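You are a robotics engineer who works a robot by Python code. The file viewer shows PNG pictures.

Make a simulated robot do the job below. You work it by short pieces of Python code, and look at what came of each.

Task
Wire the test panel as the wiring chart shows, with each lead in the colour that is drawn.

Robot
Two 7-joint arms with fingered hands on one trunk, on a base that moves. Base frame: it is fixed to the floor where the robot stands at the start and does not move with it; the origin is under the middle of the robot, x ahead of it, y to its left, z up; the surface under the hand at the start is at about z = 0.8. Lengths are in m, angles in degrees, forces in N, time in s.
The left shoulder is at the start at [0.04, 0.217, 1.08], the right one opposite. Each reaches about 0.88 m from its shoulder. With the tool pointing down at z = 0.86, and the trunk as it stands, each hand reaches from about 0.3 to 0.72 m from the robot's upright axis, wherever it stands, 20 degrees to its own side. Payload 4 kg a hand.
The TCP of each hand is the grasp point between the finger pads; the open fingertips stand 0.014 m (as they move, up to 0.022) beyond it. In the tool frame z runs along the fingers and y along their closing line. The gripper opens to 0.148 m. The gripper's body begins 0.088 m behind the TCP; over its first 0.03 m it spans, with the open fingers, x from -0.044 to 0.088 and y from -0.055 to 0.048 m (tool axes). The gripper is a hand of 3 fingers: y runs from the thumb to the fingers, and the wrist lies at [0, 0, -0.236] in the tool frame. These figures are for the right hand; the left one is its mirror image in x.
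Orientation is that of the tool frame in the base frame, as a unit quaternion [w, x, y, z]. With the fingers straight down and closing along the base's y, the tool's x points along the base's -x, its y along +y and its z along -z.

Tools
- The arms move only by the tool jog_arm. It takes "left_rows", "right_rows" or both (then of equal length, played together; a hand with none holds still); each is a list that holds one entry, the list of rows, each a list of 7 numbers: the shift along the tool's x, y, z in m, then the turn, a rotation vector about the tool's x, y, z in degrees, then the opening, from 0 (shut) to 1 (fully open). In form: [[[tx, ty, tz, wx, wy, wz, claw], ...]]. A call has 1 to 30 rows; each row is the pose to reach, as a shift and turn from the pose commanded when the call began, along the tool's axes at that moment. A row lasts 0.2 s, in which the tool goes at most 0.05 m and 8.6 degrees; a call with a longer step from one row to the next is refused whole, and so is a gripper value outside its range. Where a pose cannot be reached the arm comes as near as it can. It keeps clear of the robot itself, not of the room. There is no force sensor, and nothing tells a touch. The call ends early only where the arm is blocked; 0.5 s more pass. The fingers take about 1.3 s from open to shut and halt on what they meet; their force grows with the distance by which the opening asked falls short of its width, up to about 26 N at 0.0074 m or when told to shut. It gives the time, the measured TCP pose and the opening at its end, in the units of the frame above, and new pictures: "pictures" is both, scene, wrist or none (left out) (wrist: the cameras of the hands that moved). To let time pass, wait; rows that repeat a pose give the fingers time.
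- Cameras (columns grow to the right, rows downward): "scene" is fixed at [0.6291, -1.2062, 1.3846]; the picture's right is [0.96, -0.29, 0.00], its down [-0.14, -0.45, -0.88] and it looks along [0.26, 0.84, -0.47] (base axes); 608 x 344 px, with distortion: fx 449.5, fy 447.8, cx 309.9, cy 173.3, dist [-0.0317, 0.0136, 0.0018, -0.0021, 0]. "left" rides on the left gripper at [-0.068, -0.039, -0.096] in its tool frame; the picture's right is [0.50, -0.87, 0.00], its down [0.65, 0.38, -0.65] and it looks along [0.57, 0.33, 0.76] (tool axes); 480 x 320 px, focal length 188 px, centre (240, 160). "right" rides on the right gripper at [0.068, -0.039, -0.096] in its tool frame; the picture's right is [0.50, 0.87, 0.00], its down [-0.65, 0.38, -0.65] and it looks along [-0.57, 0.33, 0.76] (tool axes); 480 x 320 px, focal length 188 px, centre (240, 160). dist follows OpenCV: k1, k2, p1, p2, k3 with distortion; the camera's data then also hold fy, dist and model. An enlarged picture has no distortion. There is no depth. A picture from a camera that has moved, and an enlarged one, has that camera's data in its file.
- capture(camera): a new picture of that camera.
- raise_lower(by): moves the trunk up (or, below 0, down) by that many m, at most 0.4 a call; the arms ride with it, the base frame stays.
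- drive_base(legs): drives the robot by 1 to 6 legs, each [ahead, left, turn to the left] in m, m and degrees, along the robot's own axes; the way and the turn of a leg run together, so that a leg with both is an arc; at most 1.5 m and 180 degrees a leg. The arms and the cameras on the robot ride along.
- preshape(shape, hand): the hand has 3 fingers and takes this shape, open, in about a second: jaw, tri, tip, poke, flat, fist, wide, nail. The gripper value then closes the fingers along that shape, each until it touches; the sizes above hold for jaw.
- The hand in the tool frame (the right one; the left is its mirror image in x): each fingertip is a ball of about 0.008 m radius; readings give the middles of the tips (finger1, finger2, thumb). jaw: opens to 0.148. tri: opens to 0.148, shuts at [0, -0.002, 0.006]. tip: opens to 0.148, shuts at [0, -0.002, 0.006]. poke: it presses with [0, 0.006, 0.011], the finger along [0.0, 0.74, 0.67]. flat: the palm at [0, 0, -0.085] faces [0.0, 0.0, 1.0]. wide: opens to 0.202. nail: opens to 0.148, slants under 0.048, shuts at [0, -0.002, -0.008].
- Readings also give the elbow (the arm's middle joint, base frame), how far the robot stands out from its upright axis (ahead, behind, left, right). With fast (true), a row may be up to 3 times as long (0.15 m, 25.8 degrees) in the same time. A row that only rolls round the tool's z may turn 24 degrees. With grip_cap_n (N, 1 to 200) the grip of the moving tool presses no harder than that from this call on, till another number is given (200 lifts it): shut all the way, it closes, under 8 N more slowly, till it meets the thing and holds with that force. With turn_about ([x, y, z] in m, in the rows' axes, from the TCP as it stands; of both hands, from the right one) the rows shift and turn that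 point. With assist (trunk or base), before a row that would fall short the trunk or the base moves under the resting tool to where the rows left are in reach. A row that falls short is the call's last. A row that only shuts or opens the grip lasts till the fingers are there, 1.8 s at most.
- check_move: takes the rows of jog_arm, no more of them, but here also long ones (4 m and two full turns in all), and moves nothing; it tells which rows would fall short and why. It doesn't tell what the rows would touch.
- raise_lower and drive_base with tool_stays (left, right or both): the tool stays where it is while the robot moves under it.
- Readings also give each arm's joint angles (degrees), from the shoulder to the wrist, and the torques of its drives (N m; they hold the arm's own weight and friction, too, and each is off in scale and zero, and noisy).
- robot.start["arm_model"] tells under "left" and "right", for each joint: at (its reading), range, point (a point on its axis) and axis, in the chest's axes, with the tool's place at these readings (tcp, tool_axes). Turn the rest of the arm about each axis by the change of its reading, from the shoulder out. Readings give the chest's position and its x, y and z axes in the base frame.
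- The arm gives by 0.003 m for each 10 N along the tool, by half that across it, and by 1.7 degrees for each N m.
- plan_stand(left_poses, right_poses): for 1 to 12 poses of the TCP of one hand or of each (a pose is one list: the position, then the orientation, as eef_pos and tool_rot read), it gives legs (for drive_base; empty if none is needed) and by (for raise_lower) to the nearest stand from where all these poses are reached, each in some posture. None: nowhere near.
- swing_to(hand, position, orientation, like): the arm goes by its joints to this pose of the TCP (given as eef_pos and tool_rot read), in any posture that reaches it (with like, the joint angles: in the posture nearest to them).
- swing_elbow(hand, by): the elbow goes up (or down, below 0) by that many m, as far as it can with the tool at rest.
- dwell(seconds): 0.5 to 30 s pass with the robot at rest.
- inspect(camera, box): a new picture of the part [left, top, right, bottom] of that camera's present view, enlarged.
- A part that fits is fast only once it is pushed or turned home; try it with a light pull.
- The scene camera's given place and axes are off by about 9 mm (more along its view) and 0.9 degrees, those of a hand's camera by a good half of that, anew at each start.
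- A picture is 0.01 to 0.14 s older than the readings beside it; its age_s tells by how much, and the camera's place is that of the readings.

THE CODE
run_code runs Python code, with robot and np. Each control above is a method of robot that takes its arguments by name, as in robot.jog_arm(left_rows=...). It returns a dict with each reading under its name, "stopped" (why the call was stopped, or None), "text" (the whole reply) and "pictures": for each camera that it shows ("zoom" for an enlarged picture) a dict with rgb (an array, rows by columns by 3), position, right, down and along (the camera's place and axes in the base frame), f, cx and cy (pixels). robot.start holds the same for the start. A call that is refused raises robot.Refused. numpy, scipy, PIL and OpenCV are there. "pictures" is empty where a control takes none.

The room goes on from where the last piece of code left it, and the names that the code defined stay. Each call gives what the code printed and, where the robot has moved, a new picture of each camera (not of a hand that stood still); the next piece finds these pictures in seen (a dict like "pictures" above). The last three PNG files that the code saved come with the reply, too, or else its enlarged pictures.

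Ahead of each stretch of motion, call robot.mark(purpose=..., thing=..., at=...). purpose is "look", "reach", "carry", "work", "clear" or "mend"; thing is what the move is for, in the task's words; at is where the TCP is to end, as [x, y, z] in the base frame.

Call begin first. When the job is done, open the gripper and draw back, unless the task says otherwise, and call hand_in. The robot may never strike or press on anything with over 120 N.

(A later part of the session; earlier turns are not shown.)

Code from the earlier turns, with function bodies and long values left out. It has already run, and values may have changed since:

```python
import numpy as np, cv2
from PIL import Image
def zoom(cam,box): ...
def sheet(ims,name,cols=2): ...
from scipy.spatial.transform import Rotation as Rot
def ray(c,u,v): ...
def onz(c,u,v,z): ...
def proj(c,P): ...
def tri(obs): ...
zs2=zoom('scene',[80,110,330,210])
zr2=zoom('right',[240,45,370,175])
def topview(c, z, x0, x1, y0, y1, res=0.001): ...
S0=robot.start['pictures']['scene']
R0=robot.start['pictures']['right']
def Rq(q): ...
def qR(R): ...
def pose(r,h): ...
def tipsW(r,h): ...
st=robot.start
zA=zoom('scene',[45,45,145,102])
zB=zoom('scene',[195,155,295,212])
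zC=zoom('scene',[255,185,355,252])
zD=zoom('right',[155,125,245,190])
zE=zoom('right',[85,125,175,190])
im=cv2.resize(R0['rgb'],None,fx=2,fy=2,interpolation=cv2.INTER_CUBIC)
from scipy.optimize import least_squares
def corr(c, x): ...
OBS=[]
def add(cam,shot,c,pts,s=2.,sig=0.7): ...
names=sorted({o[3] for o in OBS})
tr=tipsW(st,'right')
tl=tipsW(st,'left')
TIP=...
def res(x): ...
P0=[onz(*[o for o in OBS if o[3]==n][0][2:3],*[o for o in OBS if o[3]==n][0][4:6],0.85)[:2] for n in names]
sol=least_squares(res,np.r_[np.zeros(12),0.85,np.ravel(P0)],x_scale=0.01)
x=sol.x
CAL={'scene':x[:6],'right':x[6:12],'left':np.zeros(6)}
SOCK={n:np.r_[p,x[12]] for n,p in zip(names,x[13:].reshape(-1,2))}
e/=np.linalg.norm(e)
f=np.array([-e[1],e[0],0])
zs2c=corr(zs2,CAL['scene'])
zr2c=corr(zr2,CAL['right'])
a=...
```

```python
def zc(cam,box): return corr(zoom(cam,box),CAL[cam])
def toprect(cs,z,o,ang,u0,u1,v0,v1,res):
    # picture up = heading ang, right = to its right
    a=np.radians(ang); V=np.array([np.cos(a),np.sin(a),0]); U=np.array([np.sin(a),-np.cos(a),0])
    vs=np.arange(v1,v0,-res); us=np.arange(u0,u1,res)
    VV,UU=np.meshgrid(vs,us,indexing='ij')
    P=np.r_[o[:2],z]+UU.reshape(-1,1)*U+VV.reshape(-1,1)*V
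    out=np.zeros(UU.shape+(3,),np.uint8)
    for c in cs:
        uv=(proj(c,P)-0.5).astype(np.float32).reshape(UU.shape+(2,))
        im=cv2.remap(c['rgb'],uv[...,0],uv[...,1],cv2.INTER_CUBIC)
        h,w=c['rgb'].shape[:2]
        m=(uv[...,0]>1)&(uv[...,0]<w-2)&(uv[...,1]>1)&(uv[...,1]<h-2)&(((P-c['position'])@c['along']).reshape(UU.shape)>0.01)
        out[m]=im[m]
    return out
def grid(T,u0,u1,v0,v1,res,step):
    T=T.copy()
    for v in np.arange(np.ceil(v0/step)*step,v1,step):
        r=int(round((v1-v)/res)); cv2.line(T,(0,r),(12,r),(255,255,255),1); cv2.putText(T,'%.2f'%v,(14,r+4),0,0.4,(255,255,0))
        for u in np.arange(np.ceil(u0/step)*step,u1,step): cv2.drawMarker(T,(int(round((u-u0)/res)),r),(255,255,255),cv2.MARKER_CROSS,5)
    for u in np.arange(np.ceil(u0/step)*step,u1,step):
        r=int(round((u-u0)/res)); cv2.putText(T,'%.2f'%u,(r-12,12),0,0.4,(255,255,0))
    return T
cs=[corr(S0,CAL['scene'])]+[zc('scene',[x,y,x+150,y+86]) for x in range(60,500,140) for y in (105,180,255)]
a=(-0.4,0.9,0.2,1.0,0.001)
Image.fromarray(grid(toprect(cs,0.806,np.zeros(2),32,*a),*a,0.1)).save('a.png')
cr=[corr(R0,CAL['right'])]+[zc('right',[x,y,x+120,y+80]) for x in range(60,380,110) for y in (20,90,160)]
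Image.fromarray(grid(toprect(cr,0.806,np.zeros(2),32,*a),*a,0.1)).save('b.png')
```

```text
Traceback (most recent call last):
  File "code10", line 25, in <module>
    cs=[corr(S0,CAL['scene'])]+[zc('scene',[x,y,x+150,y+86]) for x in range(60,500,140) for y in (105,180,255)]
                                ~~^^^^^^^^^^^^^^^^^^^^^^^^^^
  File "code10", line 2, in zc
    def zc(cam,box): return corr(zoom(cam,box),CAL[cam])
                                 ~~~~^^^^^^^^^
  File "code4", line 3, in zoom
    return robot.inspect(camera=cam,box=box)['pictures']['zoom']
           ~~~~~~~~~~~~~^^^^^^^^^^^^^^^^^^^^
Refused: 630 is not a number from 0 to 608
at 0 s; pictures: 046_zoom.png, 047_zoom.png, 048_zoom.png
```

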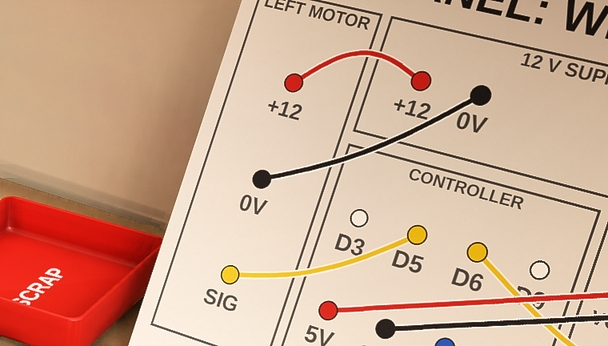

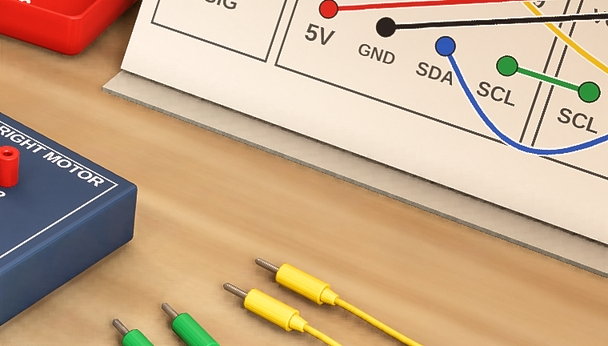

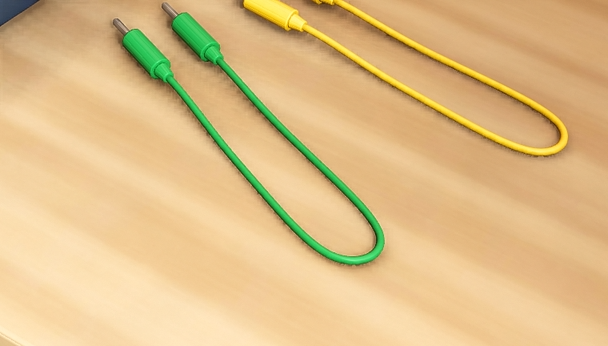

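```python
cs=[corr(S0,CAL['scene'])]+[zc('scene',[x,y,x+150,y+86]) for x in range(60,450,140) for y in (105,180,255)]
a=(-0.4,0.9,0.2,1.0,0.001)
Image.fromarray(grid(toprect(cs,0.806,np.zeros(2),32,*a),*a,0.1)).save('a.png')
cr=[corr(R0,CAL['right'])]+[zc('right',[x,y,x+120,y+80]) for x in range(60,350,110) for y in (20,90,160)]
Image.fromarray(grid(toprect(cr,0.806,np.zeros(2),32,*a),*a,0.1)).save('b.png')
```

```text
at 0 s; pictures: a.png, b.png
```

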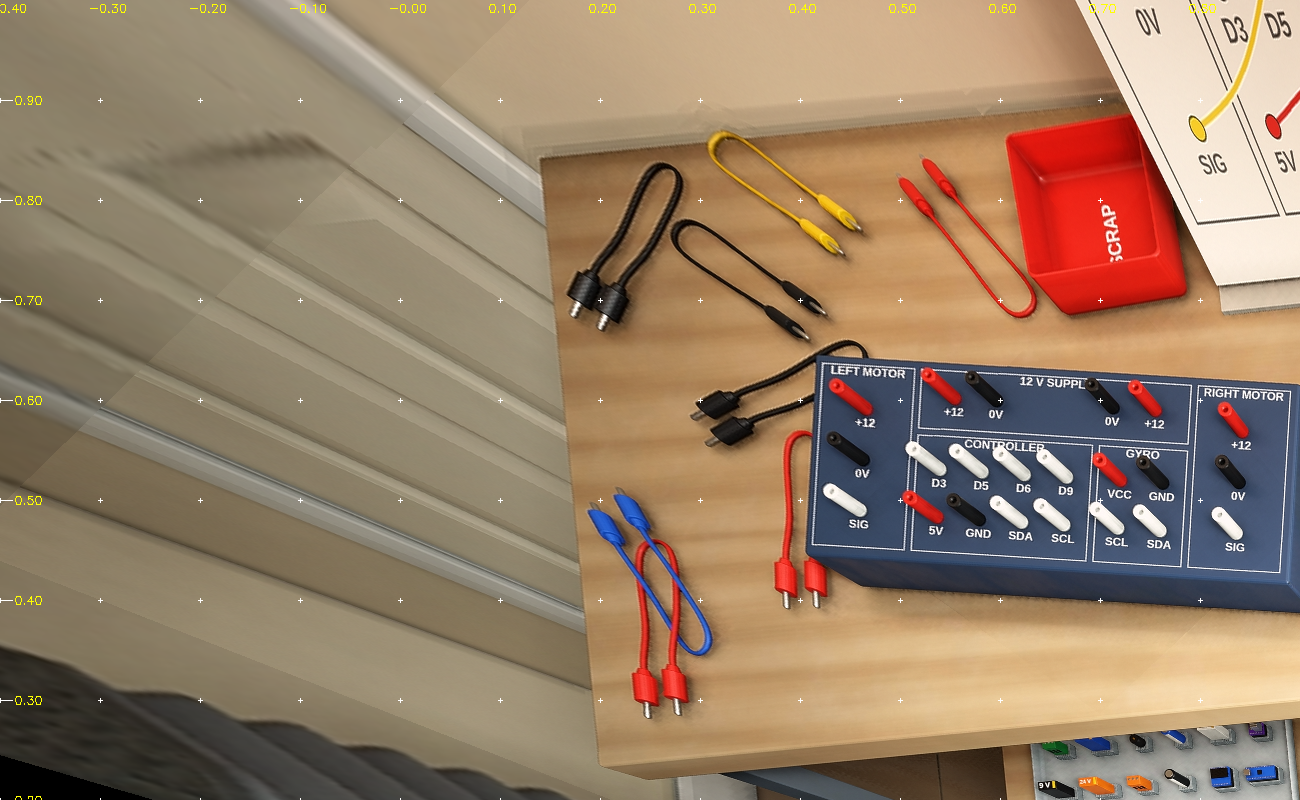

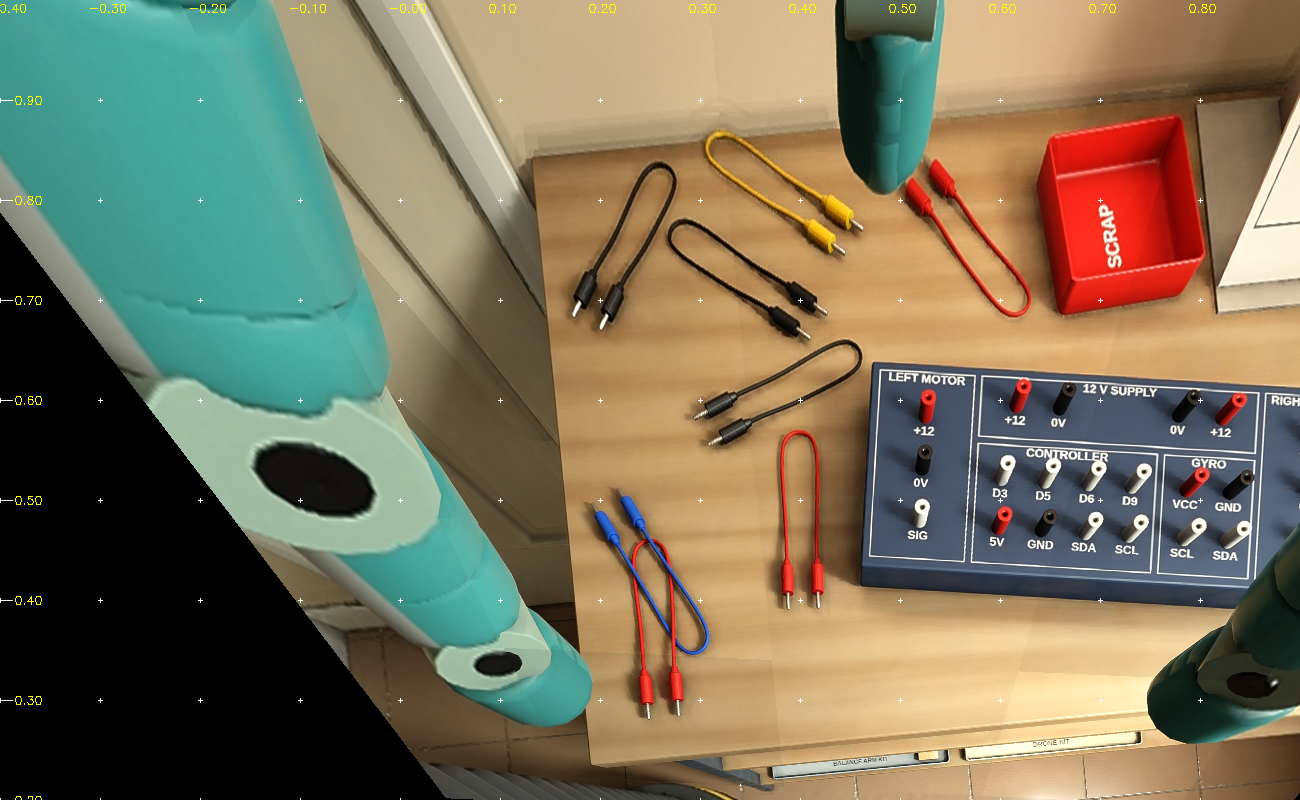

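```python
AM=st['arm_model']
def rv(a,t):
    a=np.asarray(a,float); a=a/np.linalg.norm(a); K=np.array([[0,-a[2],a[1]],[a[2],0,-a[0]],[-a[1],a[0],0]])
    return np.eye(3)+np.sin(t)*K+(1-np.cos(t))*K@K
def orth(A):
    U,_,Vt=np.linalg.svd(A); return U@Vt
def fk(h,q):
    m=AM[h]; R=np.eye(3); t=np.zeros(3); pts=[]; axs=[]
    for i in range(7):
        p=np.array(m['point'][i]); a=np.array(m['axis'][i])
        pts.append(R@p+t); axs.append(R@a)
        Ri=rv(a,np.radians(q[i]-m['at'][i])); t=t+R@(p-Ri@p); R=R@Ri
    return R@np.array(m['tcp'])+t, R@orth(np.array(m['tool_axes']).T), np.array(pts), np.array(axs)
def ik(h,p,R,q0,it=60,qpref=None):
    q=np.array(q0,float); rg=np.array(AM[h]['range'])
    for k in range(it):
        P,Q,pts,axs=fk(h,q)
        e=np.r_[p-P,0.3*Rot.from_matrix(R@Q.T).as_rotvec()]
        if np.linalg.norm(e)<2e-4 and (qpref is None or k>10): break
        J=np.vstack([np.cross(axs,P-pts).T,0.3*axs.T])
        Ji=J.T@np.linalg.inv(J@J.T+1e-4*np.eye(6))
        dq=Ji@e
        if qpref is not None and k<it-15: dq+=(np.eye(7)-Ji@J)@np.radians(np.array(qpref)-q)*np.array([.2,.2,.2,0,0,0,0])
        dq*=min(1,0.35/np.abs(dq).max())
        q=q+np.degrees(dq); q[:4]=np.clip(q[:4],rg[:4,0],rg[:4,1])
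    q[4:]=(q[4:]+180)%360-180
    return q,np.linalg.norm(e)
PH=np.radians(37.3); Bv=np.array([np.cos(PH),np.sin(PH),0]); Av=np.array([np.sin(PH),-np.cos(PH),0]); Z=np.array([0,0,1.])
c32=np.radians(32); O=0.195*np.array([np.sin(c32),-np.cos(c32),0])+0.235*np.array([np.cos(c32),np.sin(c32),0])
def W(a,b,z=0): return O+a*Av+b*Bv+z*Z
def TB(p): p=np.asarray(p); return np.array([(p-O)@Av,(p-O)@Bv,p[2]])
def azv(az): return -np.cos(np.radians(az))*Bv+np.sin(np.radians(az))*Av   # 0: to the robot, +90: right
def azof(d): return np.degrees(np.arctan2(d@Av,-d@Bv))
def third(h,which):
    return np.array([0,-1.,0]) if which=='T' else np.array([0.866 if h=='right' else -0.866,0.5,0])
def ori(az,tilt,t3=np.array([0,-1.,0])):
    # third finger towards az; tilt>0: z leans along az (pick), tilt<0: insertion
    d=azv(az); t=np.radians(tilt); z=-np.cos(t)*Z+np.sin(t)*d; f=np.cos(t)*d+np.sin(t)*Z
    t3=t3/np.linalg.norm(t3)
    return np.stack([f,np.cross(z,f),z],1)@np.stack([t3,np.cross([0,0,1],t3),[0,0,1]],1).T
print({n:TB(p).round(3) for n,p in SOCK.items()}); print('robot',TB([0,0,0]),'cam',TB(S0['position']))
S0c=corr(S0,CAL['scene']);R0c=corr(R0,CAL['right'])
p,e=tri([(S0c,114,277),(R0c,311,31)]); print('shelf corner',TB(p),e)
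p,e=tri([(S0c,73,183),(R0c,382.5,29.5)]); print('table corner',TB(p),e)
print('back-left',TB(onz(S0c,233,118,0.8)),TB(onz(R0c,333,213,0.8)),'front',TB(onz(S0c,340,343,0.8)),TB(onz(R0c,0,81,0.8)),'leg foot',TB(onz(R0c,290,19,0.0)))
L0c=robot.start['pictures']['left']
print('room corner',TB(onz(L0c,133,160,0)),TB(onz(L0c,310,205,0)))
T=[('red2',(0.208,0.168,.81),-5,32),('red1',(0.07,0.072,.81),-5,32),('blue',(0.045,0.245,.81),-155,35),('black1',(0.16,0.33,.81),-67,32),('black2',(0.24,0.435,.81),48,32),('red3',(0.385,0.545,.81),-152,45),
 ('2left',(0.18,0.27,.81),-90,32),('2right',(0.83,0.2,.81),90,32),('2front',(0.45,0.04,.81),0,32),
 ('L12',(0.352,0.284,.88),0,-35),('S12R',(0.622,0.257,.88),0,-35),('RSIG',(0.687,0.134,.88),0,-35),('5V',(0.409,0.176,.88),0,-35)]
def evalstand(h,a,b,turn,zc_,which,br):
    C=W(a,b,zc_); Rc=rv(Z,PH+np.radians(turn))
    for n,p,az,tl in T:
        q0=np.array(AM[h]['at']); 
        if br<0: q0[5]*=-1; q0[4]+=110
        q,e=ik(h,Rc.T@(W(*p)-C),Rc.T@ori(az,tl,third(h,which)),q0,qpref=[100,40,-80,0,0,0,0])
        print('%7s'%n,np.round(q),'%.3f'%e)
for args in [('right',0.15,-0.29,20,1.15,'T',1),('right',0.15,-0.29,20,1.15,'T',-1),('left',0.47,-0.29,-30,1.15,'T',1),('left',0.47,-0.29,-30,1.15,'T',-1)]:
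    print(args); evalstand(*args)
```

```text
{'5V': array([0.409, 0.176, 0.858]), 'D3': array([0.416, 0.22 , 0.858]), 'D5': array([0.455, 0.214, 0.858]), 'D6': array([0.494, 0.208, 0.858]), 'D9': array([0.533, 0.202, 0.858]), 'GND': array([0.448, 0.17 , 0.858]), 'L0': array([0.345, 0.236, 0.858]), 'L12': array([0.352, 0.283, 0.858]), 'LSIG': array([0.338, 0.189, 0.858]), 'R0': array([0.694, 0.182, 0.858]), 'R12': array([0.702, 0.229, 0.858]), 'RSIG': array([0.688, 0.135, 0.858]), 'S0L': array([0.475, 0.279, 0.858]), 'S0R': array([0.583, 0.263, 0.858]), 'S12L': array([0.436, 0.286, 0.858]), 'S12R': array([0.622, 0.257, 0.858]), 'SCL': array([0.527, 0.157, 0.858]), 'SDA': array([0.488, 0.163, 0.858]), 'VCC': array([0.584, 0.194, 0.858]), 'gGND': array([0.623, 0.188, 0.858]), 'gSCL': array([0.577, 0.15 , 0.858]), 'gSDA': array([0.616, 0.144, 0.858])}
robot [-0.2159 -0.216   0.    ] cam [ 1.1249 -0.4465  1.3846]
shelf corner [0.028  0.0373 0.4677] [np.float64(0.00014138830928755704), np.float64(0.0001413883092876689)]
table corner [-0.0064  0.0051  0.7967] [np.float64(0.003029793211796529), np.float64(0.0030297932117964153)]
back-left [-0.01    0.6034  0.8   ] [-0.0253  0.6151  0.8   ] front [ 0.8562 -0.0013  0.8   ] [ 0.794  -0.0145  0.8   ] leg foot [0.0028 0.0411 0.    ]
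room corner [-1.2758  0.665   0.    ] [-1.228  -1.0399  0.    ]
('right', 0.15, -0.29, 20, 1.15, 'T', 1)
   red2 [ 104.   28. -147.   87.  -54.   71. -154.] 0.000
   red1 [ 106.    8. -147.   96.  -35.   52. -138.] 0.005
   blue [  88.   25. -117.  112. -164.   79.   79.] 0.000
 black1 [  98.   29. -147.   63.  -26.   60. -122.] 0.000
 black2 [  91.   10. -145.   30.  -77.  103.  126.] 0.106
   red3 [  81.   48. -118.   45.  -42.   24.  -47.] 0.000
  2left [ 102.   47. -137.   97.  -60.   29.  -59.] 0.000
 2right [  71.   92. -101.   76. -139.   78.   85.] 0.000
 2front [  93.   81. -123.  118. -107.   99. -159.] 0.000
    L12 [  63.   72.  -75.  129. -166.   95. -128.] 0.000
   S12R [  98.  108. -111.  111. -130.   56. -163.] 0.000
   RSIG [  91.  129. -106.  116. -117.   50.  179.] 0.000
     5V [  77.   89. -100.  144. -172.   90. -117.] 0.042
('right', 0.15, -0.29, 20, 1.15, 'T', -1)
   red2 [  48.   33.  -44.   87. -171.  166.  176.] 0.000
   red1 [ 106.    8. -147.   96.  -35.   52. -138.] 0.004
   blue [  19.  -23.   -1.  112.   19. -118. -152.] 0.008
 black1 [  77.  -14.   93.   62.  -13. -132.   86.] 0.000
 black2 [  85.    8. -138.   11.  -94.  139.  109.] 0.184
   red3 [ 49.  27.  16.  45.  54. -75. 159.] 0.000
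  2left [  84.  -23.  108.   97.  -23. -120.   74.] 0.012
 2right [  71.   29.  101.   76.  -60.  -61. -160.] 0.000
 2front [   0.   64.   -6.  118. -162.  162.  163.] 0.000
    L12 [  45.  -20.   52.  129.   23. -138.    4.] 0.000
   S12R [ 44.  19.  74. 111.  81. 180.  26.] 0.000
   RSIG [ 67.  32. 100. 116.  53. 175. -22.] 0.000
     5V [ 53. -18.  76. 144.  60. 179.  10.] 0.033
('left', 0.47, -0.29, -30, 1.15, 'T', 1)
   red2 [ 112.   73. -147.   98.  -93.   93. -172.] 0.000
   red1 [  34.  102.  -75.  108. -103.   92.  178.] 0.000
   blue [  88.  110. -121.  123. -167.   68.   74.] 0.000
 black1 [ 104.   54. -147.   75. -109.   94.  129.] 0.000
 black2 [  86.   51. -133.   29.  -54.  101. -170.] 0.054
   red3 [  93.   27. -147.   56. -124.   57.   96.] 0.000
  2left [ 110.   62. -147.  105. -131.   96.  135.] 0.000
 2right [  99.    1. -139.   73.  -58.   19.  -15.] 0.000
 2front [ 106.   39. -145.  121.  -70.   50. -116.] 0.000
    L12 [ 119.   62. -147.  135. -163.   83.  -88.] 0.000
   S12R [ 118.    4. -147.  109. -127.   63.  -57.] 0.003
   RSIG [ 126.  -22. -147.  110. -110.   54.  -41.] 0.003
     5V [ 114.   38. -147.  144. -171.  101.  -61.] 0.063
('left', 0.47, -0.29, -30, 1.15, 'T', -1)
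   red2 [  60.   -2.   81.   98.  -34. -146.  -16.] 0.000
   red1 [  46.   13.   84.  108.  -23. -151.  -36.] 0.000
   blue [-46.  50.  44. 123.  61. -93. -93.] 0.000
 black1 [  45.   11.   43.   75.   -1. -146.  -43.] 0.000
 black2 [  85.   48. -133.   24.  -52.  105. -174.] 0.071
   red3 [  77.   36. -102.   55.   66.  -79.  -60.] 0.000
  2left [  31.    4.   37.  105.   11. -154.  -62.] 0.000
 2right [  76.   13.  -94.   73.   93.  -56. -163.] 0.000
 2front [  60.  -23.   79.  127.  -30. -151.    8.] 0.187
    L12 [  45.  -23.   54.  135.   12. -131.    2.] 0.012
   S12R [  30.  -23.   -4.  109.    8. -135.   66.] 0.011
   RSIG [  23.  -23.  -28.  111.   20. -158.  100.] 0.042
     5V [  21.  -23.   21.  144.   29. -158.   43.] 0.046
at 0 s; pictures: none, as the robot has not moved
```

```python
def wristc(h):
    m=AM[h]; return np.array(m['point'][5])
def sub1(a,p,q):
    p=p-a*(a@p); q=q-a*(a@q); return np.arctan2(a@np.cross(p,q),p@q)
def sub2(a1,a2,p,q):
    # rot(a1,t1) rot(a2,t2) p = q
    c=a1@a2; al=(c*(a2@p)-a1@q)/(c*c-1); be=(c*(a1@q)-a2@p)/(c*c-1); n=np.cross(a1,a2)
    g=(p@p-al*al-be*be-2*al*be*c)/(n@n)
    if g<0: return []
    out=[]
    for s in(1,-1):
        zz=al*a1+be*a2+s*np.sqrt(g)*n; out.append((sub1(a1,zz,q),sub1(a2,p,zz)))
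    return out
wrap=lambda x:(np.asarray(x)+180)%360-180
def allik(h,p,R,j3s=np.arange(-140,141,10)):
    m=AM[h]; ax=[np.array(a)/np.linalg.norm(a) for a in m['axis']]; pt=[np.array(a) for a in m['point']]; at=np.array(m['at']); rg=np.array(m['range'])
    R0_=orth(np.array(m['tool_axes']).T); w0=pt[5]; S=pt[1]
    w=p+R@(R0_.T@(w0-np.array(m['tcp']))); D=np.linalg.norm(w-S)
    ts=np.radians(np.linspace(rg[3,0],rg[3,1],30)-at[3])
    ds=np.array([np.linalg.norm(pt[3]+rv(ax[3],t)@(w0-pt[3])-S) for t in ts])
    k=ds.argmax()
    if D>ds[k] or D<ds[-1]: return []
    t4=np.interp(-D,-ds[k:],ts[k:]); w4=pt[3]+rv(ax[3],t4)@(w0-pt[3])-S
    out=[]
    for j3 in j3s:
        t3=np.radians(j3-at[2]); w3=rv(ax[2],t3)@w4
        for t1,t2 in sub2(ax[0],ax[1],w3,(w-S)*np.linalg.norm(w3)/D):
            q1,q2=wrap(at[0]+np.degrees(t1)),wrap(at[1]+np.degrees(t2))
            if not(rg[0,0]<q1<rg[0,1] and rg[1,0]<q2<rg[1,1]): continue
            R3=rv(ax[0],t1)@rv(ax[1],t2)@rv(ax[2],t3); R4=R3@rv(ax[3],t4); Rw=R4.T@R@R0_.T
            for t5,t6 in sub2(ax[4],ax[5],ax[6],Rw@ax[6]):
                R7=(rv(ax[4],t5)@rv(ax[5],t6)).T@Rw; t7=Rot.from_matrix(R7).as_rotvec()@ax[6]
                q=np.r_[q1,q2,j3,at[3]+np.degrees(t4),wrap(at[4:]+np.degrees([t5,t6,t7]))]
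                out.append((q,S+R3@(pt[3]-S),w))
    return out
def evalstand(h,a,b,turn,zc_,which,TT=None):
    C=W(a,b,zc_); Rc=rv(Z,PH+np.radians(turn)); sg=1 if h=='left' else -1
    for n,p,az,tl in (TT or T):
        sols=allik(h,Rc.T@(W(*p)-C),Rc.T@ori(az,tl,third(h,which)))
        sols=[s for s in sols if (s[1][1]*sg>0.24 or s[1][0]>0.3) and (s[1][2]+zc_>0.97 or TB(C+Rc@s[1])[1]<-0.08) and s[0][2]<10 and abs(s[0][5])<160]
        txt=''
        for br in(1,-1):
            ss=[s for s in sols if s[0][5]*br>0]
            if ss: txt+=' | J3 %4d..%4d J5 %4d..%4d J6 %4d..%4d J7 %4d..%4d'%tuple(v for j in(2,4,5,6) for v in(ss[0][0][j],ss[-1][0][j]))
        print('%7s'%n,('J4 %3d'%sols[0][0][3]) if sols else '',txt)
for args in [('right',0.15,-0.29,10,1.2,'T'),('left',0.47,-0.29,-20,1.2,'T')]:
    print(args); evalstand(*args)
r=robot.check_move(left_rows=[[[0,0,0.1,0,0,-60,1]]]); print(r['text']); print(r.keys())
```

```text
('right', 0.15, -0.29, 10, 1.2, 'T')
   red2 J4  70  | J3 -140.. -50 J5  -58..-174 J6   78.. 157 J7 -160.. 170 | J3 -140.. -50 J5  166.. 142 J6  -78..-157 J7   64.. 126
   red1 J4  80  | J3 -140.. -60 J5  -46..-156 J6   62.. 140 J7 -139..-153 | J3 -140.. -60 J5  166.. 131 J6  -61..-140 J7   73.. 135
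   blue J4  98  | J3 -140.. -80 J5 -156.. 177 J6   54..  93 J7  104..  37 | J3 -140.. -80 J5   51..  53 J6  -54.. -93 J7  -46.. -86
 black1 J4  35  | J3 -140..   0 J5  -31.. 169 J6   74.. 124 J7 -129..-144 | J3 -140..   0 J5 -170..  75 J6  -74..-124 J7   92.. 121
 black2  
   red3  
  2left J4  82  | J3 -140.. -40 J5  -35..-139 J6   27..  96 J7  -81.. -78 | J3 -140.. -40 J5  158..  99 J6  -27.. -96 J7  112.. 160
 2right J4  65  | J3 -140..   0 J5 -122.. 165 J6   62.. 106 J7   95..  45 | J3 -140..   0 J5   91..  52 J6  -62..-106 J7  -51.. -66
 2front J4 106  | J3 -140.. -40 J5  -92..-156 J6   78.. 147 J7 -157.. 170 | J3 -140.. -40 J5  132.. 144 J6  -78..-147 J7   66.. 110
    L12 J4 118  | J3 -140.. -40 J5 -160.. 174 J6   63.. 109 J7  -88..-159 | J3 -140.. -40 J5   53..  65 J6  -63..-109 J7  125..  91
   S12R J4 103  | J3 -140..   0 J5 -132..-135 J6   41..  28 J7 -146..-126 | J3 -140..   0 J5   68..  59 J6  -41.. -28 J7   55..  67
   RSIG J4 112  | J3 -130.. -50 J5 -131..  98 J6   60..  62 J7  175..   7 | J3 -130.. -50 J5   81.. -48 J6  -60.. -62 J7   28..-139
     5V J4 139  | J3 -140..   0 J5 -178.. 165 J6   78..  65 J7  -96.. -44 | J3 -140..   0 J5   46..  20 J6  -78.. -65 J7  127.. 170
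('left', 0.47, -0.29, -20, 1.2, 'T')
   red2 J4  85  | J3 -140.. -40 J5  -83..-166 J6   85.. 156 J7 -174.. 151 | J3 -140.. -40 J5  145.. 147 J6  -85..-156 J7   54.. 105
   red1 J4  98  | J3 -140..   0 J5 -105..-172 J6   92.. 158 J7  178.. 136 | J3 -140..   0 J5  130.. 145 J6  -92..-158 J7   54..  95
   blue J4 114  | J3 -140..   0 J5 -171..-172 J6   62..  72 J7   89..  68 | J3 -140..   0 J5   42..  47 J6  -62.. -72 J7  -56.. -71
 black1 J4  58  | J3 -140.. -30 J5 -104.. 129 J6   91.. 159 J7  124..  59 | J3 -140.. -30 J5  129..  89 J6  -91..-159 J7   -1..  19
 black2  
   red3  
  2left J4  92  | J3 -140.. -50 J5 -126.. 151 J6   88.. 156 J7  135..  70 | J3 -140.. -50 J5  105.. 106 J6  -88..-156 J7    7..  25
 2right J4  52  | J3 -140.. -30 J5  -39..-175 J6   25..  89 J7  -41.. -62 | J3 -140.. -30 J5  153..  56 J6  -25.. -89 J7  151.. 169
 2front J4 108  | J3 -140.. -60 J5  -68..-140 J6   52.. 130 J7 -123..-140 | J3 -140.. -60 J5  139.. 133 J6  -52..-130 J7   84.. 134
    L12 J4 124  | J3 -140.. -40 J5 -164.. 163 J6   75.. 123 J7  -81..-156 | J3 -140.. -40 J5   57..  68 J6  -75..-123 J7  140.. 109
   S12R J4  96  | J3 -140.. -60 J5 -132.. 139 J6   66.. 139 J7  -65..-157 | J3 -140.. -60 J5   84..  67 J6  -66..-139 J7  150.. 130
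   RSIG J4  99  | J3 -130.. -90 J5 -134.. 158 J6   83.. 144 J7  -61..-123 | J3 -130.. -90 J5   94..  93 J6  -83..-144 J7  167.. 171
     5V J4 139  | J3 -140.. -60 J5 -174.. 132 J6   98.. 158 J7  -65..-161 | J3 -140.. -60 J5   66..  90 J6  -98..-158 J7  175.. 156
every row is in reach
left fingertips at the last pose, as now bent (base frame): [[0.421, 0.244, 0.956], [0.351, 0.121, 0.956], [0.493, 0.121, 0.956]]
dict_keys(['stopped', 'text', 'every row is in reach', 'left fingertips at the last pose, as now bent (base frame)', 'pictures'])
at 0 s; pictures: scene
```

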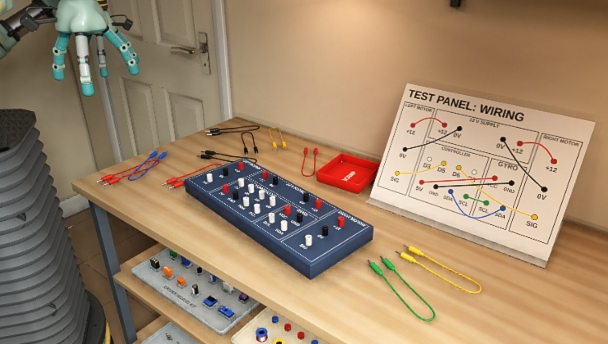

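```python
from scipy.spatial.transform import Slerp
from scipy.ndimage import gaussian_filter1d
LOG=[]; LAST={'r':st}
def keep(r):
    LAST['r']=r; LOG.append({k:v for k,v in r.items() if k!='pictures'})
    if r.get('stopped'): print('STOPPED',r['stopped'])
    return r
def leg_to(a,b,turn):
    x,y,hd=LAST['r']['robot x, y, heading']; d=W(a,b)-np.array([x,y,0]); th=PH+np.radians(turn)-np.radians(hd)
    v=rv(Z,-np.radians(hd)-th/2)@d/np.sinc(th/2/np.pi)
    return [float(v[0]),float(v[1]),float(np.degrees(th))]
TT=[('red2',(0.239,0.167,.81),-5,35),('red2b',(0.208,0.167,.81),-35,35),('pre',(0.239,0.21,.90),-5,25),('L12',(0.352,0.284,.88),-15,-35),('S12L',(0.436,0.286,.88),-15,-35),('5V',(0.409,0.176,.88),-15,-35),('R12',(0.70,0.229,.88),-15,-35)]
for args in [('right',0.2,-0.32,0,1.2,'T'),('right',0.2,-0.32,0,1.28,'T')]:
    print(args); evalstand(*args,TT)
lg=leg_to(0.2,-0.32,0); print(lg)
for s in np.linspace(0,1,6):
    th=np.radians(lg[2])*s; p=rv(Z,th/2)@np.array([lg[0],lg[1],0])*s*np.sinc(th/2/np.pi); print(TB(p))
```

```text
('right', 0.2, -0.32, 0, 1.2, 'T')
   red2 J4  25  | J3 -140.. -30 J5  -66.. 148 J6  112.. 158 J7  170.. 140 | J3 -140.. -30 J5 -173.. 107 J6 -112..-158 J7   64..  99
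  red2b J4  49  | J3 -140.. -30 J5  -41.. 173 J6   81.. 149 J7 -149..-173 | J3 -140.. -30 J5 -175.. 115 J6  -81..-149 J7   76.. 128
    pre J4  41  | J3 -140.. -60 J5  -61..-168 J6  102.. 150 J7 -178.. 162 | J3 -140.. -60 J5 -177.. 135 J6 -102..-150 J7   65.. 107
    L12 J4  99  | J3 -140.. -50 J5 -141.. 155 J6   61.. 122 J7  -76..-160 | J3 -140.. -50 J5   71..  60 J6  -61..-122 J7  136.. 104
   S12L J4 101  | J3 -140.. -40 J5 -145.. 161 J6   58.. 117 J7  -83..-166 | J3 -140.. -40 J5   65..  59 J6  -58..-117 J7  128..  91
     5V J4 125  | J3 -140.. -20 J5 -163.. 118 J6   79.. 149 J7  -71.. 153 | J3 -140.. -20 J5   61..  60 J6  -79..-149 J7  153..  95
    R12 J4  97  | J3 -140..   0 J5 -138..-168 J6   41..  18 J7 -118.. -51 | J3 -140..   0 J5   62..  21 J6  -41.. -18 J7   82.. 137
('right', 0.2, -0.32, 0, 1.28, 'T')
   red2  
  red2b J4  25  | J3 -140..   0 J5  -46.. 150 J6   90.. 129 J7 -159.. 179 | J3 -140..   0 J5 -173..  64 J6  -90..-129 J7   73..  93
    pre J4  27  | J3 -140..   0 J5  -65.. 119 J6  103.. 150 J7  176.. 138 | J3 -140..   0 J5  178..  63 J6 -103..-150 J7   61..  82
    L12 J4  91  | J3 -140.. -30 J5 -149.. 143 J6   60.. 108 J7  -72..-172 | J3 -140.. -30 J5   62..  32 J6  -60..-108 J7  139..  77
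   S12L J4  93  | J3 -140.. -10 J5 -153.. 142 J6   55.. 104 J7  -77.. 170 | J3 -140.. -10 J5   55..  28 J6  -55..-104 J7  132..  56
     5V J4 117  | J3 -140.. -20 J5 -172.. 134 J6   79.. 120 J7  -68.. 173 | J3 -140.. -20 J5   52..  36 J6  -79..-120 J7  156..  75
    R12 J4  89  | J3 -140..   0 J5 -150..-175 J6   31..  86 J7  -99.. 169 | J3 -140..   0 J5   45..  55 J6  -31.. -86 J7   97..  40
[0.03332378154236509, -0.4320998133940952, 37.3]
[-0.2159 -0.216   0.    ]
[-0.1402 -0.2582  0.    ]
[-0.0598 -0.2902  0.    ]
[ 0.0242 -0.3115  0.    ]
[ 0.1102 -0.3217  0.    ]
[ 0.1968 -0.3207  0.    ]
at 0 s; pictures: none, as the robot has not moved
```

```python
robot.mark(purpose='reach',thing='red lead',at=[float(v) for v in W(0.239,0.167,0.81)])
r1=keep(robot.drive_base(legs=[leg_to(0.13,-0.31,10)])); print(r1['text'])
r2=keep(robot.raise_lower(by=0.12)); print(r2['text'])
print(TB(np.r_[r2['robot x, y, heading'][:2],0]))
```

```text
t: 3.1
left_eef_pos: [0.3016, 0.0853, 1.061]
left_tool_rot: [-0.001, -0.402, 0.916, 0.0]
left_finger_gap: 0.1481
left_shape: jaw
left_fingertips: [[-0.0709, 0.0419, 0.0063], [0.0714, 0.0406, 0.0062], [-0.0001, -0.0813, 0.0059]]
left_joint angles: [118.8, 36.7, -88.2, 106.1, -107.1, 126.5, -62.2]
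left_joint torques: [13.22, -1.78, 5.27, -1.97, 0.07, -0.22, 0.0]
left_elbow: [0.046, 0.174, 1.2296]
right_eef_pos: [0.6316, -0.1747, 1.1394]
right_tool_rot: [-0.001, -0.401, 0.916, 0.0]
right_finger_gap: 0.148
right_shape: jaw
right_fingertips: [[0.0709, 0.0408, 0.006], [-0.0713, 0.0409, 0.0061], [-0.0001, -0.0819, 0.0064]]
right_joint angles: [130.1, 41.5, -96.6, 88.0, -116.2, 143.2, 84.0]
right_joint torques: [13.45, -4.42, 6.4, -1.85, 0.08, 0.08, 0.03]
right_elbow: [0.6354, -0.4337, 1.2656]
trunk travel left (down, up): [-0.25, 0.256]
robot x, y, heading: [0.1359, -0.3359, 47.5]
stands out: [0.537, 0.276, 0.473, 0.509]
chest position: [0.1377, -0.3301, 1.0787]
chest axes: [[0.6776, 0.7354, -0.0043], [-0.7354, 0.6776, 0.0008], [0.0035, 0.0026, 1.0]]
t: 5.2
left_eef_pos: [0.3029, 0.0865, 1.1786]
left_tool_rot: [-0.001, -0.402, 0.916, 0.0]
left_finger_gap: 0.1481
left_shape: jaw
left_fingertips: [[-0.0709, 0.0419, 0.0063], [0.0714, 0.0406, 0.0062], [-0.0001, -0.0813, 0.0059]]
left_joint angles: [118.8, 36.7, -88.1, 106.1, -107.1, 126.7, -62.2]
left_joint torques: [13.97, -2.16, 5.47, -2.35, 0.16, -0.06, 0.0]
left_elbow: [0.0433, 0.1736, 1.3495]
right_eef_pos: [0.6304, -0.1737, 1.258]
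right_tool_rot: [-0.001, -0.402, 0.916, 0.0]
right_finger_gap: 0.148
right_shape: jaw
right_fingertips: [[0.0709, 0.0408, 0.006], [-0.0713, 0.0409, 0.0061], [-0.0001, -0.0819, 0.0064]]
right_joint angles: [130.1, 41.5, -96.5, 88.2, -116.3, 143.2, 84.1]
right_joint torques: [13.81, -4.63, 5.58, -2.6, 0.07, 0.16, -0.01]
right_elbow: [0.6342, -0.4342, 1.3841]
trunk travel left (down, up): [-0.37, 0.136]
robot x, y, heading: [0.1359, -0.3359, 47.5]
stands out: [0.537, 0.276, 0.474, 0.508]
chest position: [0.1381, -0.3313, 1.1977]
chest axes: [[0.6776, 0.7355, -0.0045], [-0.7355, 0.6776, 0.0003], [0.0033, 0.0031, 1.0]]
[ 0.1337 -0.3114  0.    ]
at 5 s; pictures: scene, right, left
```

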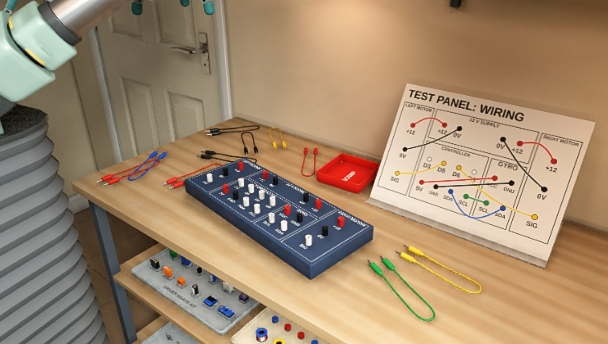

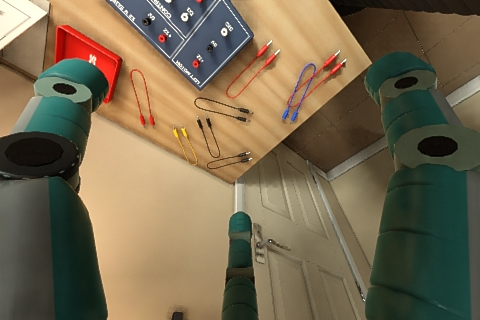

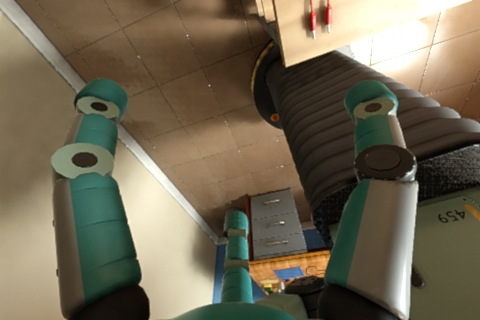

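```python
def cap(cam): return robot.capture(camera=cam)['pictures'][cam]
def zoom_at(cam,P,c=None,k=6.):
    c=c if c is not None else cap(cam)
    h,w=c['rgb'].shape[:2]; u,v=proj(corr(c,CAL[cam]),P)[0]
    if not(0<u<w and 0<v<h) or (np.array(P)-c['position'])@c['along']<0.01: return None
    bw,bh=int(np.ceil(w/k)),int(np.ceil(h/k))
    l=int(np.clip(u-bw/2,0,w-bw)); t=int(np.clip(v-bh/2,0,h-bh))
    return zoom(cam,[l,t,l+bw,t+bh])
def rect_at(c,P,half=0.012,res=0.0001):
    n=int(round(half/res)); g=np.arange(-n,n+1)*res
    AA,BB=np.meshgrid(g,-g); Q=np.array(P)+AA.reshape(-1,1)*Av+BB.reshape(-1,1)*Bv
    uv=(proj(c,Q)-0.5).astype(np.float32).reshape(AA.shape+(2,))
    return cv2.remap(c['rgb'],uv[...,0],uv[...,1],cv2.INTER_CUBIC)
def findring(c,P,search=0.004,ri=0.0028,ro=0.0065):
    res=0.0001; im=rect_at(c,P,search+0.009,res); g=cv2.GaussianBlur(np.sqrt(im.astype(np.float32)+8),(0,0),2.0)
    gx=cv2.Sobel(g,cv2.CV_32F,1,0); gy=cv2.Sobel(g,cv2.CV_32F,0,1); n=im.shape[0]//2; s=int(search/res)
    sc=np.zeros((2*s+1,2*s+1))
    for r,wt in((ri,1.3),(ro,1)):
        for t in np.linspace(0,2*np.pi,48,endpoint=False):
            dx,dy=int(round(r/res*np.cos(t))),int(round(r/res*np.sin(t)))
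            sl=(slice(n+dy-s,n+dy+s+1),slice(n+dx-s,n+dx+s+1))
            sc+=wt*np.sqrt(np.linalg.norm(gx[sl]*np.cos(t)+gy[sl]*np.sin(t),axis=2))
    sc=cv2.GaussianBlur(sc,(0,0),1.5)
    j,i=np.unravel_index(sc.argmax(),sc.shape); Q=np.array(P)+(i-s)*res*Av-(j-s)*res*Bv
    vis=im.copy()
    for r in(ri,ro): cv2.circle(vis,(n+i-s,n+j-s),int(r/res),(0,255,0),1)
    return Q,sc.max()/48,vis
def survey(cam,ns,search=0.004,name='a.png'):
    c=cap(cam); out={}; vs=[]
    for n in ns:
        z=zoom_at(cam,SOCK[n],c)
        if z is None: continue
        zz=corr(z,CAL[cam]); Q,s,vis=findring(zz,SOCK[n],search)
        cv2.putText(vis,'%s %.1f'%(n,s),(2,14),0,0.5,(255,255,0)); vs.append(vis)
        out[n]=(z,proj(zz,Q)[0],Q,s)
    if vs and name: sheet(vs,name,cols=6 if len(vs)>8 else 4)
    return out
sv_s=survey('scene',names,0.002,'a.png'); sv_r=survey('right',names,0.006,'b.png')
for n,o in sv_r.items(): print(n,(TB(o[2])-TB(SOCK[n]))*1000)
```

```text
D3 [ 1.9 -1.4  0. ]
L0 [ 2.1 -1.8  0. ]
L12 [ 2.3 -1.6  0. ]
LSIG [ 1.9 -1.6  0. ]
S0L [ 2.5 -2.   0. ]
S12L [ 2.4 -1.9  0. ]
at 5 s; pictures: a.png, b.png
```

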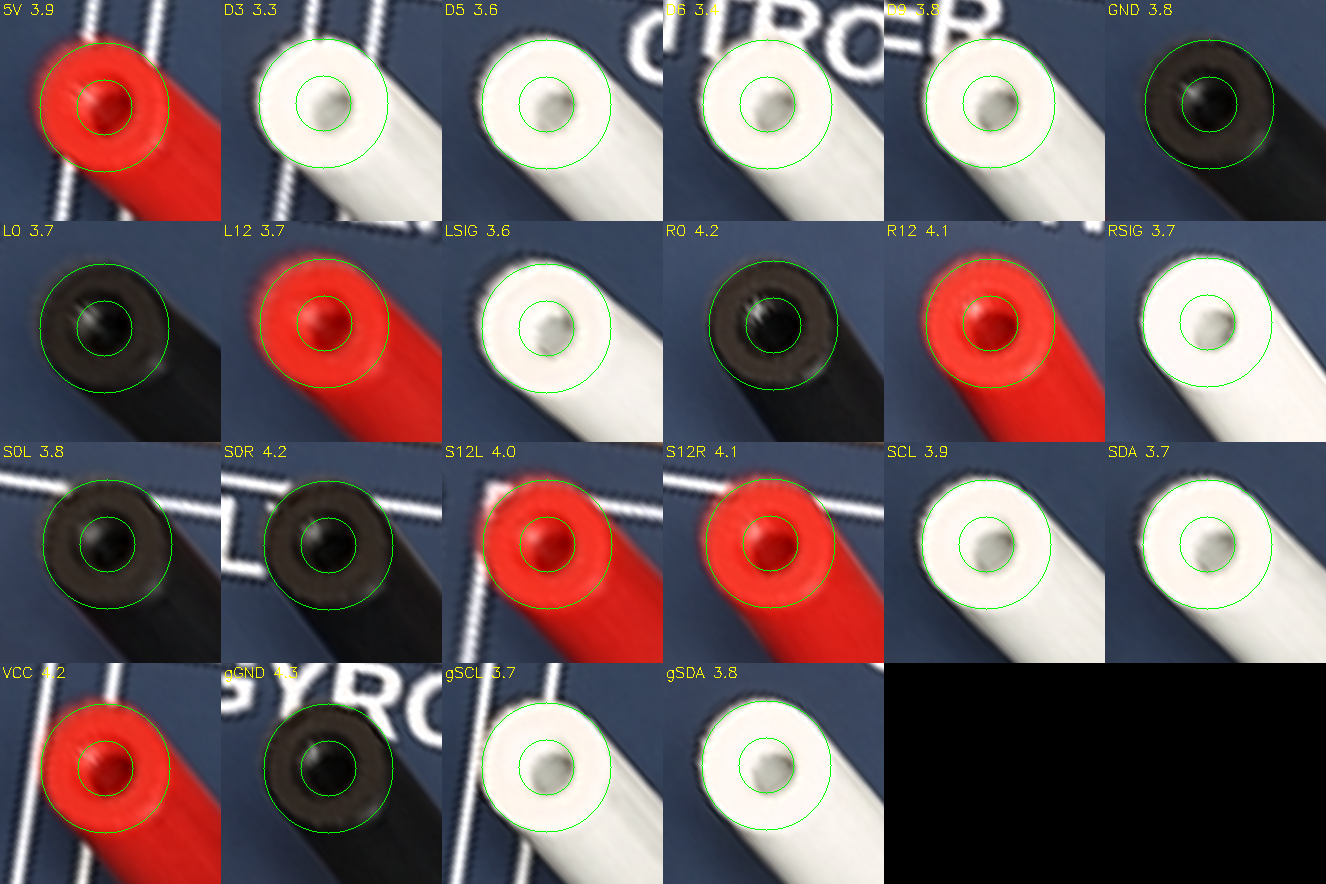

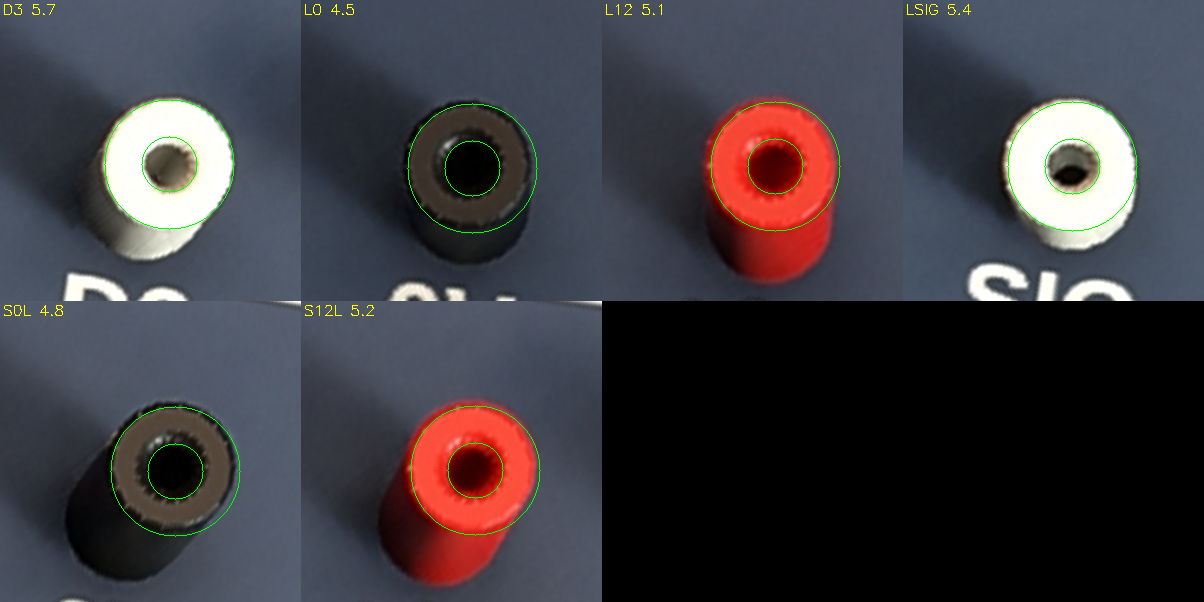

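```python
SH={}  # shot id -> stand id
OBS[:]=[o for o in OBS if o[0]!='scene']; SH[1]=0
def addsv(cam,sv,shot,stand,sig=0.0003,skip=()):
    SH[shot]=stand
    for n,(z,uv,Q,s) in sv.items():
        if n in skip: continue
        z={k:v for k,v in z.items() if k!='rgb'}
        OBS.append((cam,shot,z,n,uv[0],uv[1],sig*z['f']/((Q-z['position'])@z['along'])))
addsv('scene',sv_s,0,-1); addsv('right',sv_r,2,1)
def rect_show(cam,P,half=0.04,res=0.0002,c=None,k=6.):
    z=zoom_at(cam,P,c,k); zz=corr(z,CAL[cam]); im=rect_at(zz,P,half,res).copy(); n=im.shape[0]//2
    for i in range(-int(half/0.01),int(half/0.01)+1):
        for j in range(-int(half/0.01),int(half/0.01)+1): cv2.circle(im,(n+int(round(i*0.01/res)),n+int(round(j*0.01/res))),2 if i==j==0 else 1,(255,255,255),-1)
    return im,zz
P=W(0.224,0.165,0.806)
i1,z1=rect_show('right',P,0.04,0.000125); i2,z2=rect_show('scene',P,0.04,0.000125); sheet([i1,i2],'a.png')
```

```text
at 5 s; pictures: a.png
```

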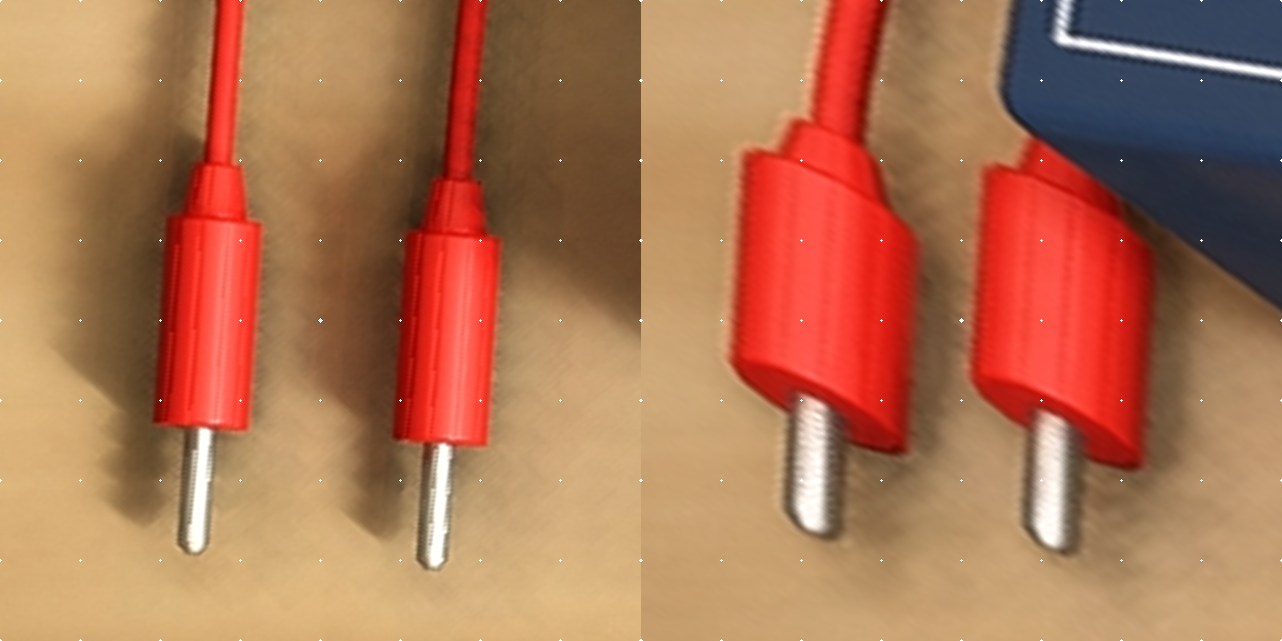

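```python
def chest():
    r=LAST['r']; return np.array(r['chest position']),orth(np.array(r['chest axes']).T)
def sols_for(p,R,h='right'):
    C,Rc=chest(); return allik(h,Rc.T@(p-C),Rc.T@R)
def showsols(p,R,br=-1,h='right'):
    C,Rc=chest()
    for q,e,w in sols_for(p,R,h):
        if q[5]*br>0 and q[2]<=0: print(np.round(q),TB(C+Rc@e).round(2))
showsols(W(0.225,0.17,0.97),ori(-4,30)); print(); showsols(W(0.24,0.17,0.81),ori(-4,38))
```

```text
[ 113.   22. -140.   80.  175.  -93.   71.] [0.4  0.11 1.31]
[ 109.   26. -130.   80.  169.  -98.   79.] [0.42 0.11 1.29]
[ 104.   29. -120.   80.  165. -105.   87.] [0.43 0.11 1.26]
[  98.   31. -110.   80.  162. -112.   94.] [0.44 0.11 1.24]
[  93.   32. -100.   80.  161. -119.  102.] [0.45 0.11 1.21]
[  87.   33.  -90.   80.  160. -128.  110.] [0.45 0.11 1.18]
[  82.   32.  -80.   80.  162. -138.  119.] [0.45 0.11 1.16]
[  76.   31.  -70.   80.  167. -150.  131.] [0.44 0.11 1.13]

[  89.   18. -140.   58.  175.  -95.   60.] [0.37 0.13 1.17]
[  86.   21. -130.   58.  168.  -99.   66.] [0.38 0.13 1.15]
[  82.   23. -120.   58.  162. -104.   72.] [0.4  0.12 1.14]
[  78.   25. -110.   58.  157. -110.   78.] [0.4  0.12 1.12]
[  74.   26. -100.   58.  153. -117.   84.] [0.41 0.11 1.1 ]
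[  70.   26.  -90.   58.  150. -124.   89.] [0.41 0.1  1.08]
[  66.   26.  -80.   58.  147. -132.   96.] [0.41 0.1  1.06]
[  62.   25.  -70.   58.  146. -141.  103.] [0.41 0.09 1.04]
[  58.   23.  -60.   58.  148. -152.  112.] [0.4  0.08 1.03]
[  54.   21.  -50.   58.  159. -173.  130.] [0.39 0.07 1.01]
at 5 s; pictures: none, as the robot has not moved
```

```python
def tab(h,p,tl,azs,which='T',j3s=(-130,-110,-90,-70)):
    C,Rc=chest()
    for az in azs:
        ss=allik(h,Rc.T@(W(*p)-C),Rc.T@ori(az,tl,third(h,which)),j3s)
        print('%4d'%az,' || '.join(' '.join('(%4d %4d %4d)'%tuple(q[4:]) for q,e,w in ss if q[5]*br>0) for br in(1,-1)))
print('pick'); tab('right',(0.22,0.17,0.81),38,range(-180,180,30))
print('ins'); tab('right',(0.44,0.23,0.88),-35,range(-90,91,30))
```

```text
pick
-180 ( 173   99   98) ( 165  108   77) ( 157  115   58) ( 148  121   40) || (  54  -99  -20) (  55 -108  -32) (  54 -115  -43) (  52 -121  -56)
-150 ( 172   67   80) ( 176   71   62) ( 178   76   47) ( 178   81   33) || (  29  -67  -62) (  36  -71  -77) (  41  -76  -89) (  45  -81  -99)
-120 (-161   28   50) (-149   36   26) (-144   44   10) (-143   54   -1) || (  32  -28 -115) (  49  -36 -134) (  58  -44 -145) (  65  -54 -153)
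 -90 ( -64   22  -64) ( -84   35  -56) ( -96   47  -57) (-106   59  -59) || ( 127  -22  127) ( 113  -35  141) ( 108  -47  147) ( 105  -59  152)
 -60 ( -48   52 -116) ( -69   62 -108) ( -85   73 -105) (-101   86 -106) || ( 159  -52   91) ( 144  -62  105) ( 135  -73  116) ( 129  -86  124)
 -30 ( -57   80 -148) ( -77   90 -143) ( -97  102 -143) (-117  116 -147) || ( 168  -80   77) ( 155  -90   89) ( 146 -102  100) ( 140 -116  110)
   0 ( -74  101 -177) ( -96  112 -176) (-119  126  179) (-147  143  168) || ( 168 -101   65) ( 157 -112   77) ( 149 -126   88) ( 146 -143  102)
  30 ( -91  110  161) (-115  124  158) (-144  142  147) || ( 160 -110   52) ( 151 -124   65) ( 146 -142   79)
  60 (-105  109  149) (-133  128  141) (-169  154  120) || ( 144 -109   40) ( 139 -128   54) ( 142 -154   72)
  90 (-121  106  143) (-151  131  127) ( 161  168   90) || ( 126 -106   31) ( 125 -131   44) ( 139 -168   68)
 120 (-142  107  135) (-171  134  111) || ( 105 -107   23) ( 108 -134   31)
 150 (-167  109  119) ( 170  130   92) ( 144  149   61) ( 110  169   24) || (  82 -109   10) (  85 -130    7) (  87 -149    5) (  89 -169    3)
ins
 -90 (-133  105  -56) (-153  124  -69) (-175  143  -87) || ( 113 -105 -169) ( 113 -124 -162) ( 117 -143 -154)
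 -60 (-151  101  -68) (-164  116  -82) (-179  129  -98) ( 162  144 -117) || (  90 -101  174) (  92 -116  174) (  94 -129  175) (  97 -144  177)
 -30 (-164   88  -86) (-169   97  -98) (-175  105 -109) ( 178  112 -119) || (  67  -88  145) (  69  -97  140) (  71 -105  137) (  72 -112  134)
   0 (-161   62 -111) (-161   67 -119) (-161   72 -126) (-162   76 -132) || (  52  -62  102) (  55  -67   97) (  58  -72   93) (  60  -76   90)
  30 (-128   36 -158) (-128   41 -163) (-128   45 -167) (-129   48 -171) || (  70  -36   40) (  73  -41   37) (  75  -45   35) (  76  -48   34)
  60 ( -72   39  121) ( -80   44  123) ( -85   49  124) ( -91   54  124) || ( 128  -39  -38) ( 123  -44  -33) ( 120  -49  -29) ( 117  -54  -26)
  90 ( -55   64   68) ( -67   70   73) ( -78   76   75) ( -87   83   76) || ( 159  -64  -76) ( 151  -70  -68) ( 145  -76  -61) ( 140  -83  -55)
at 5 s; pictures: none, as the robot has not moved
```

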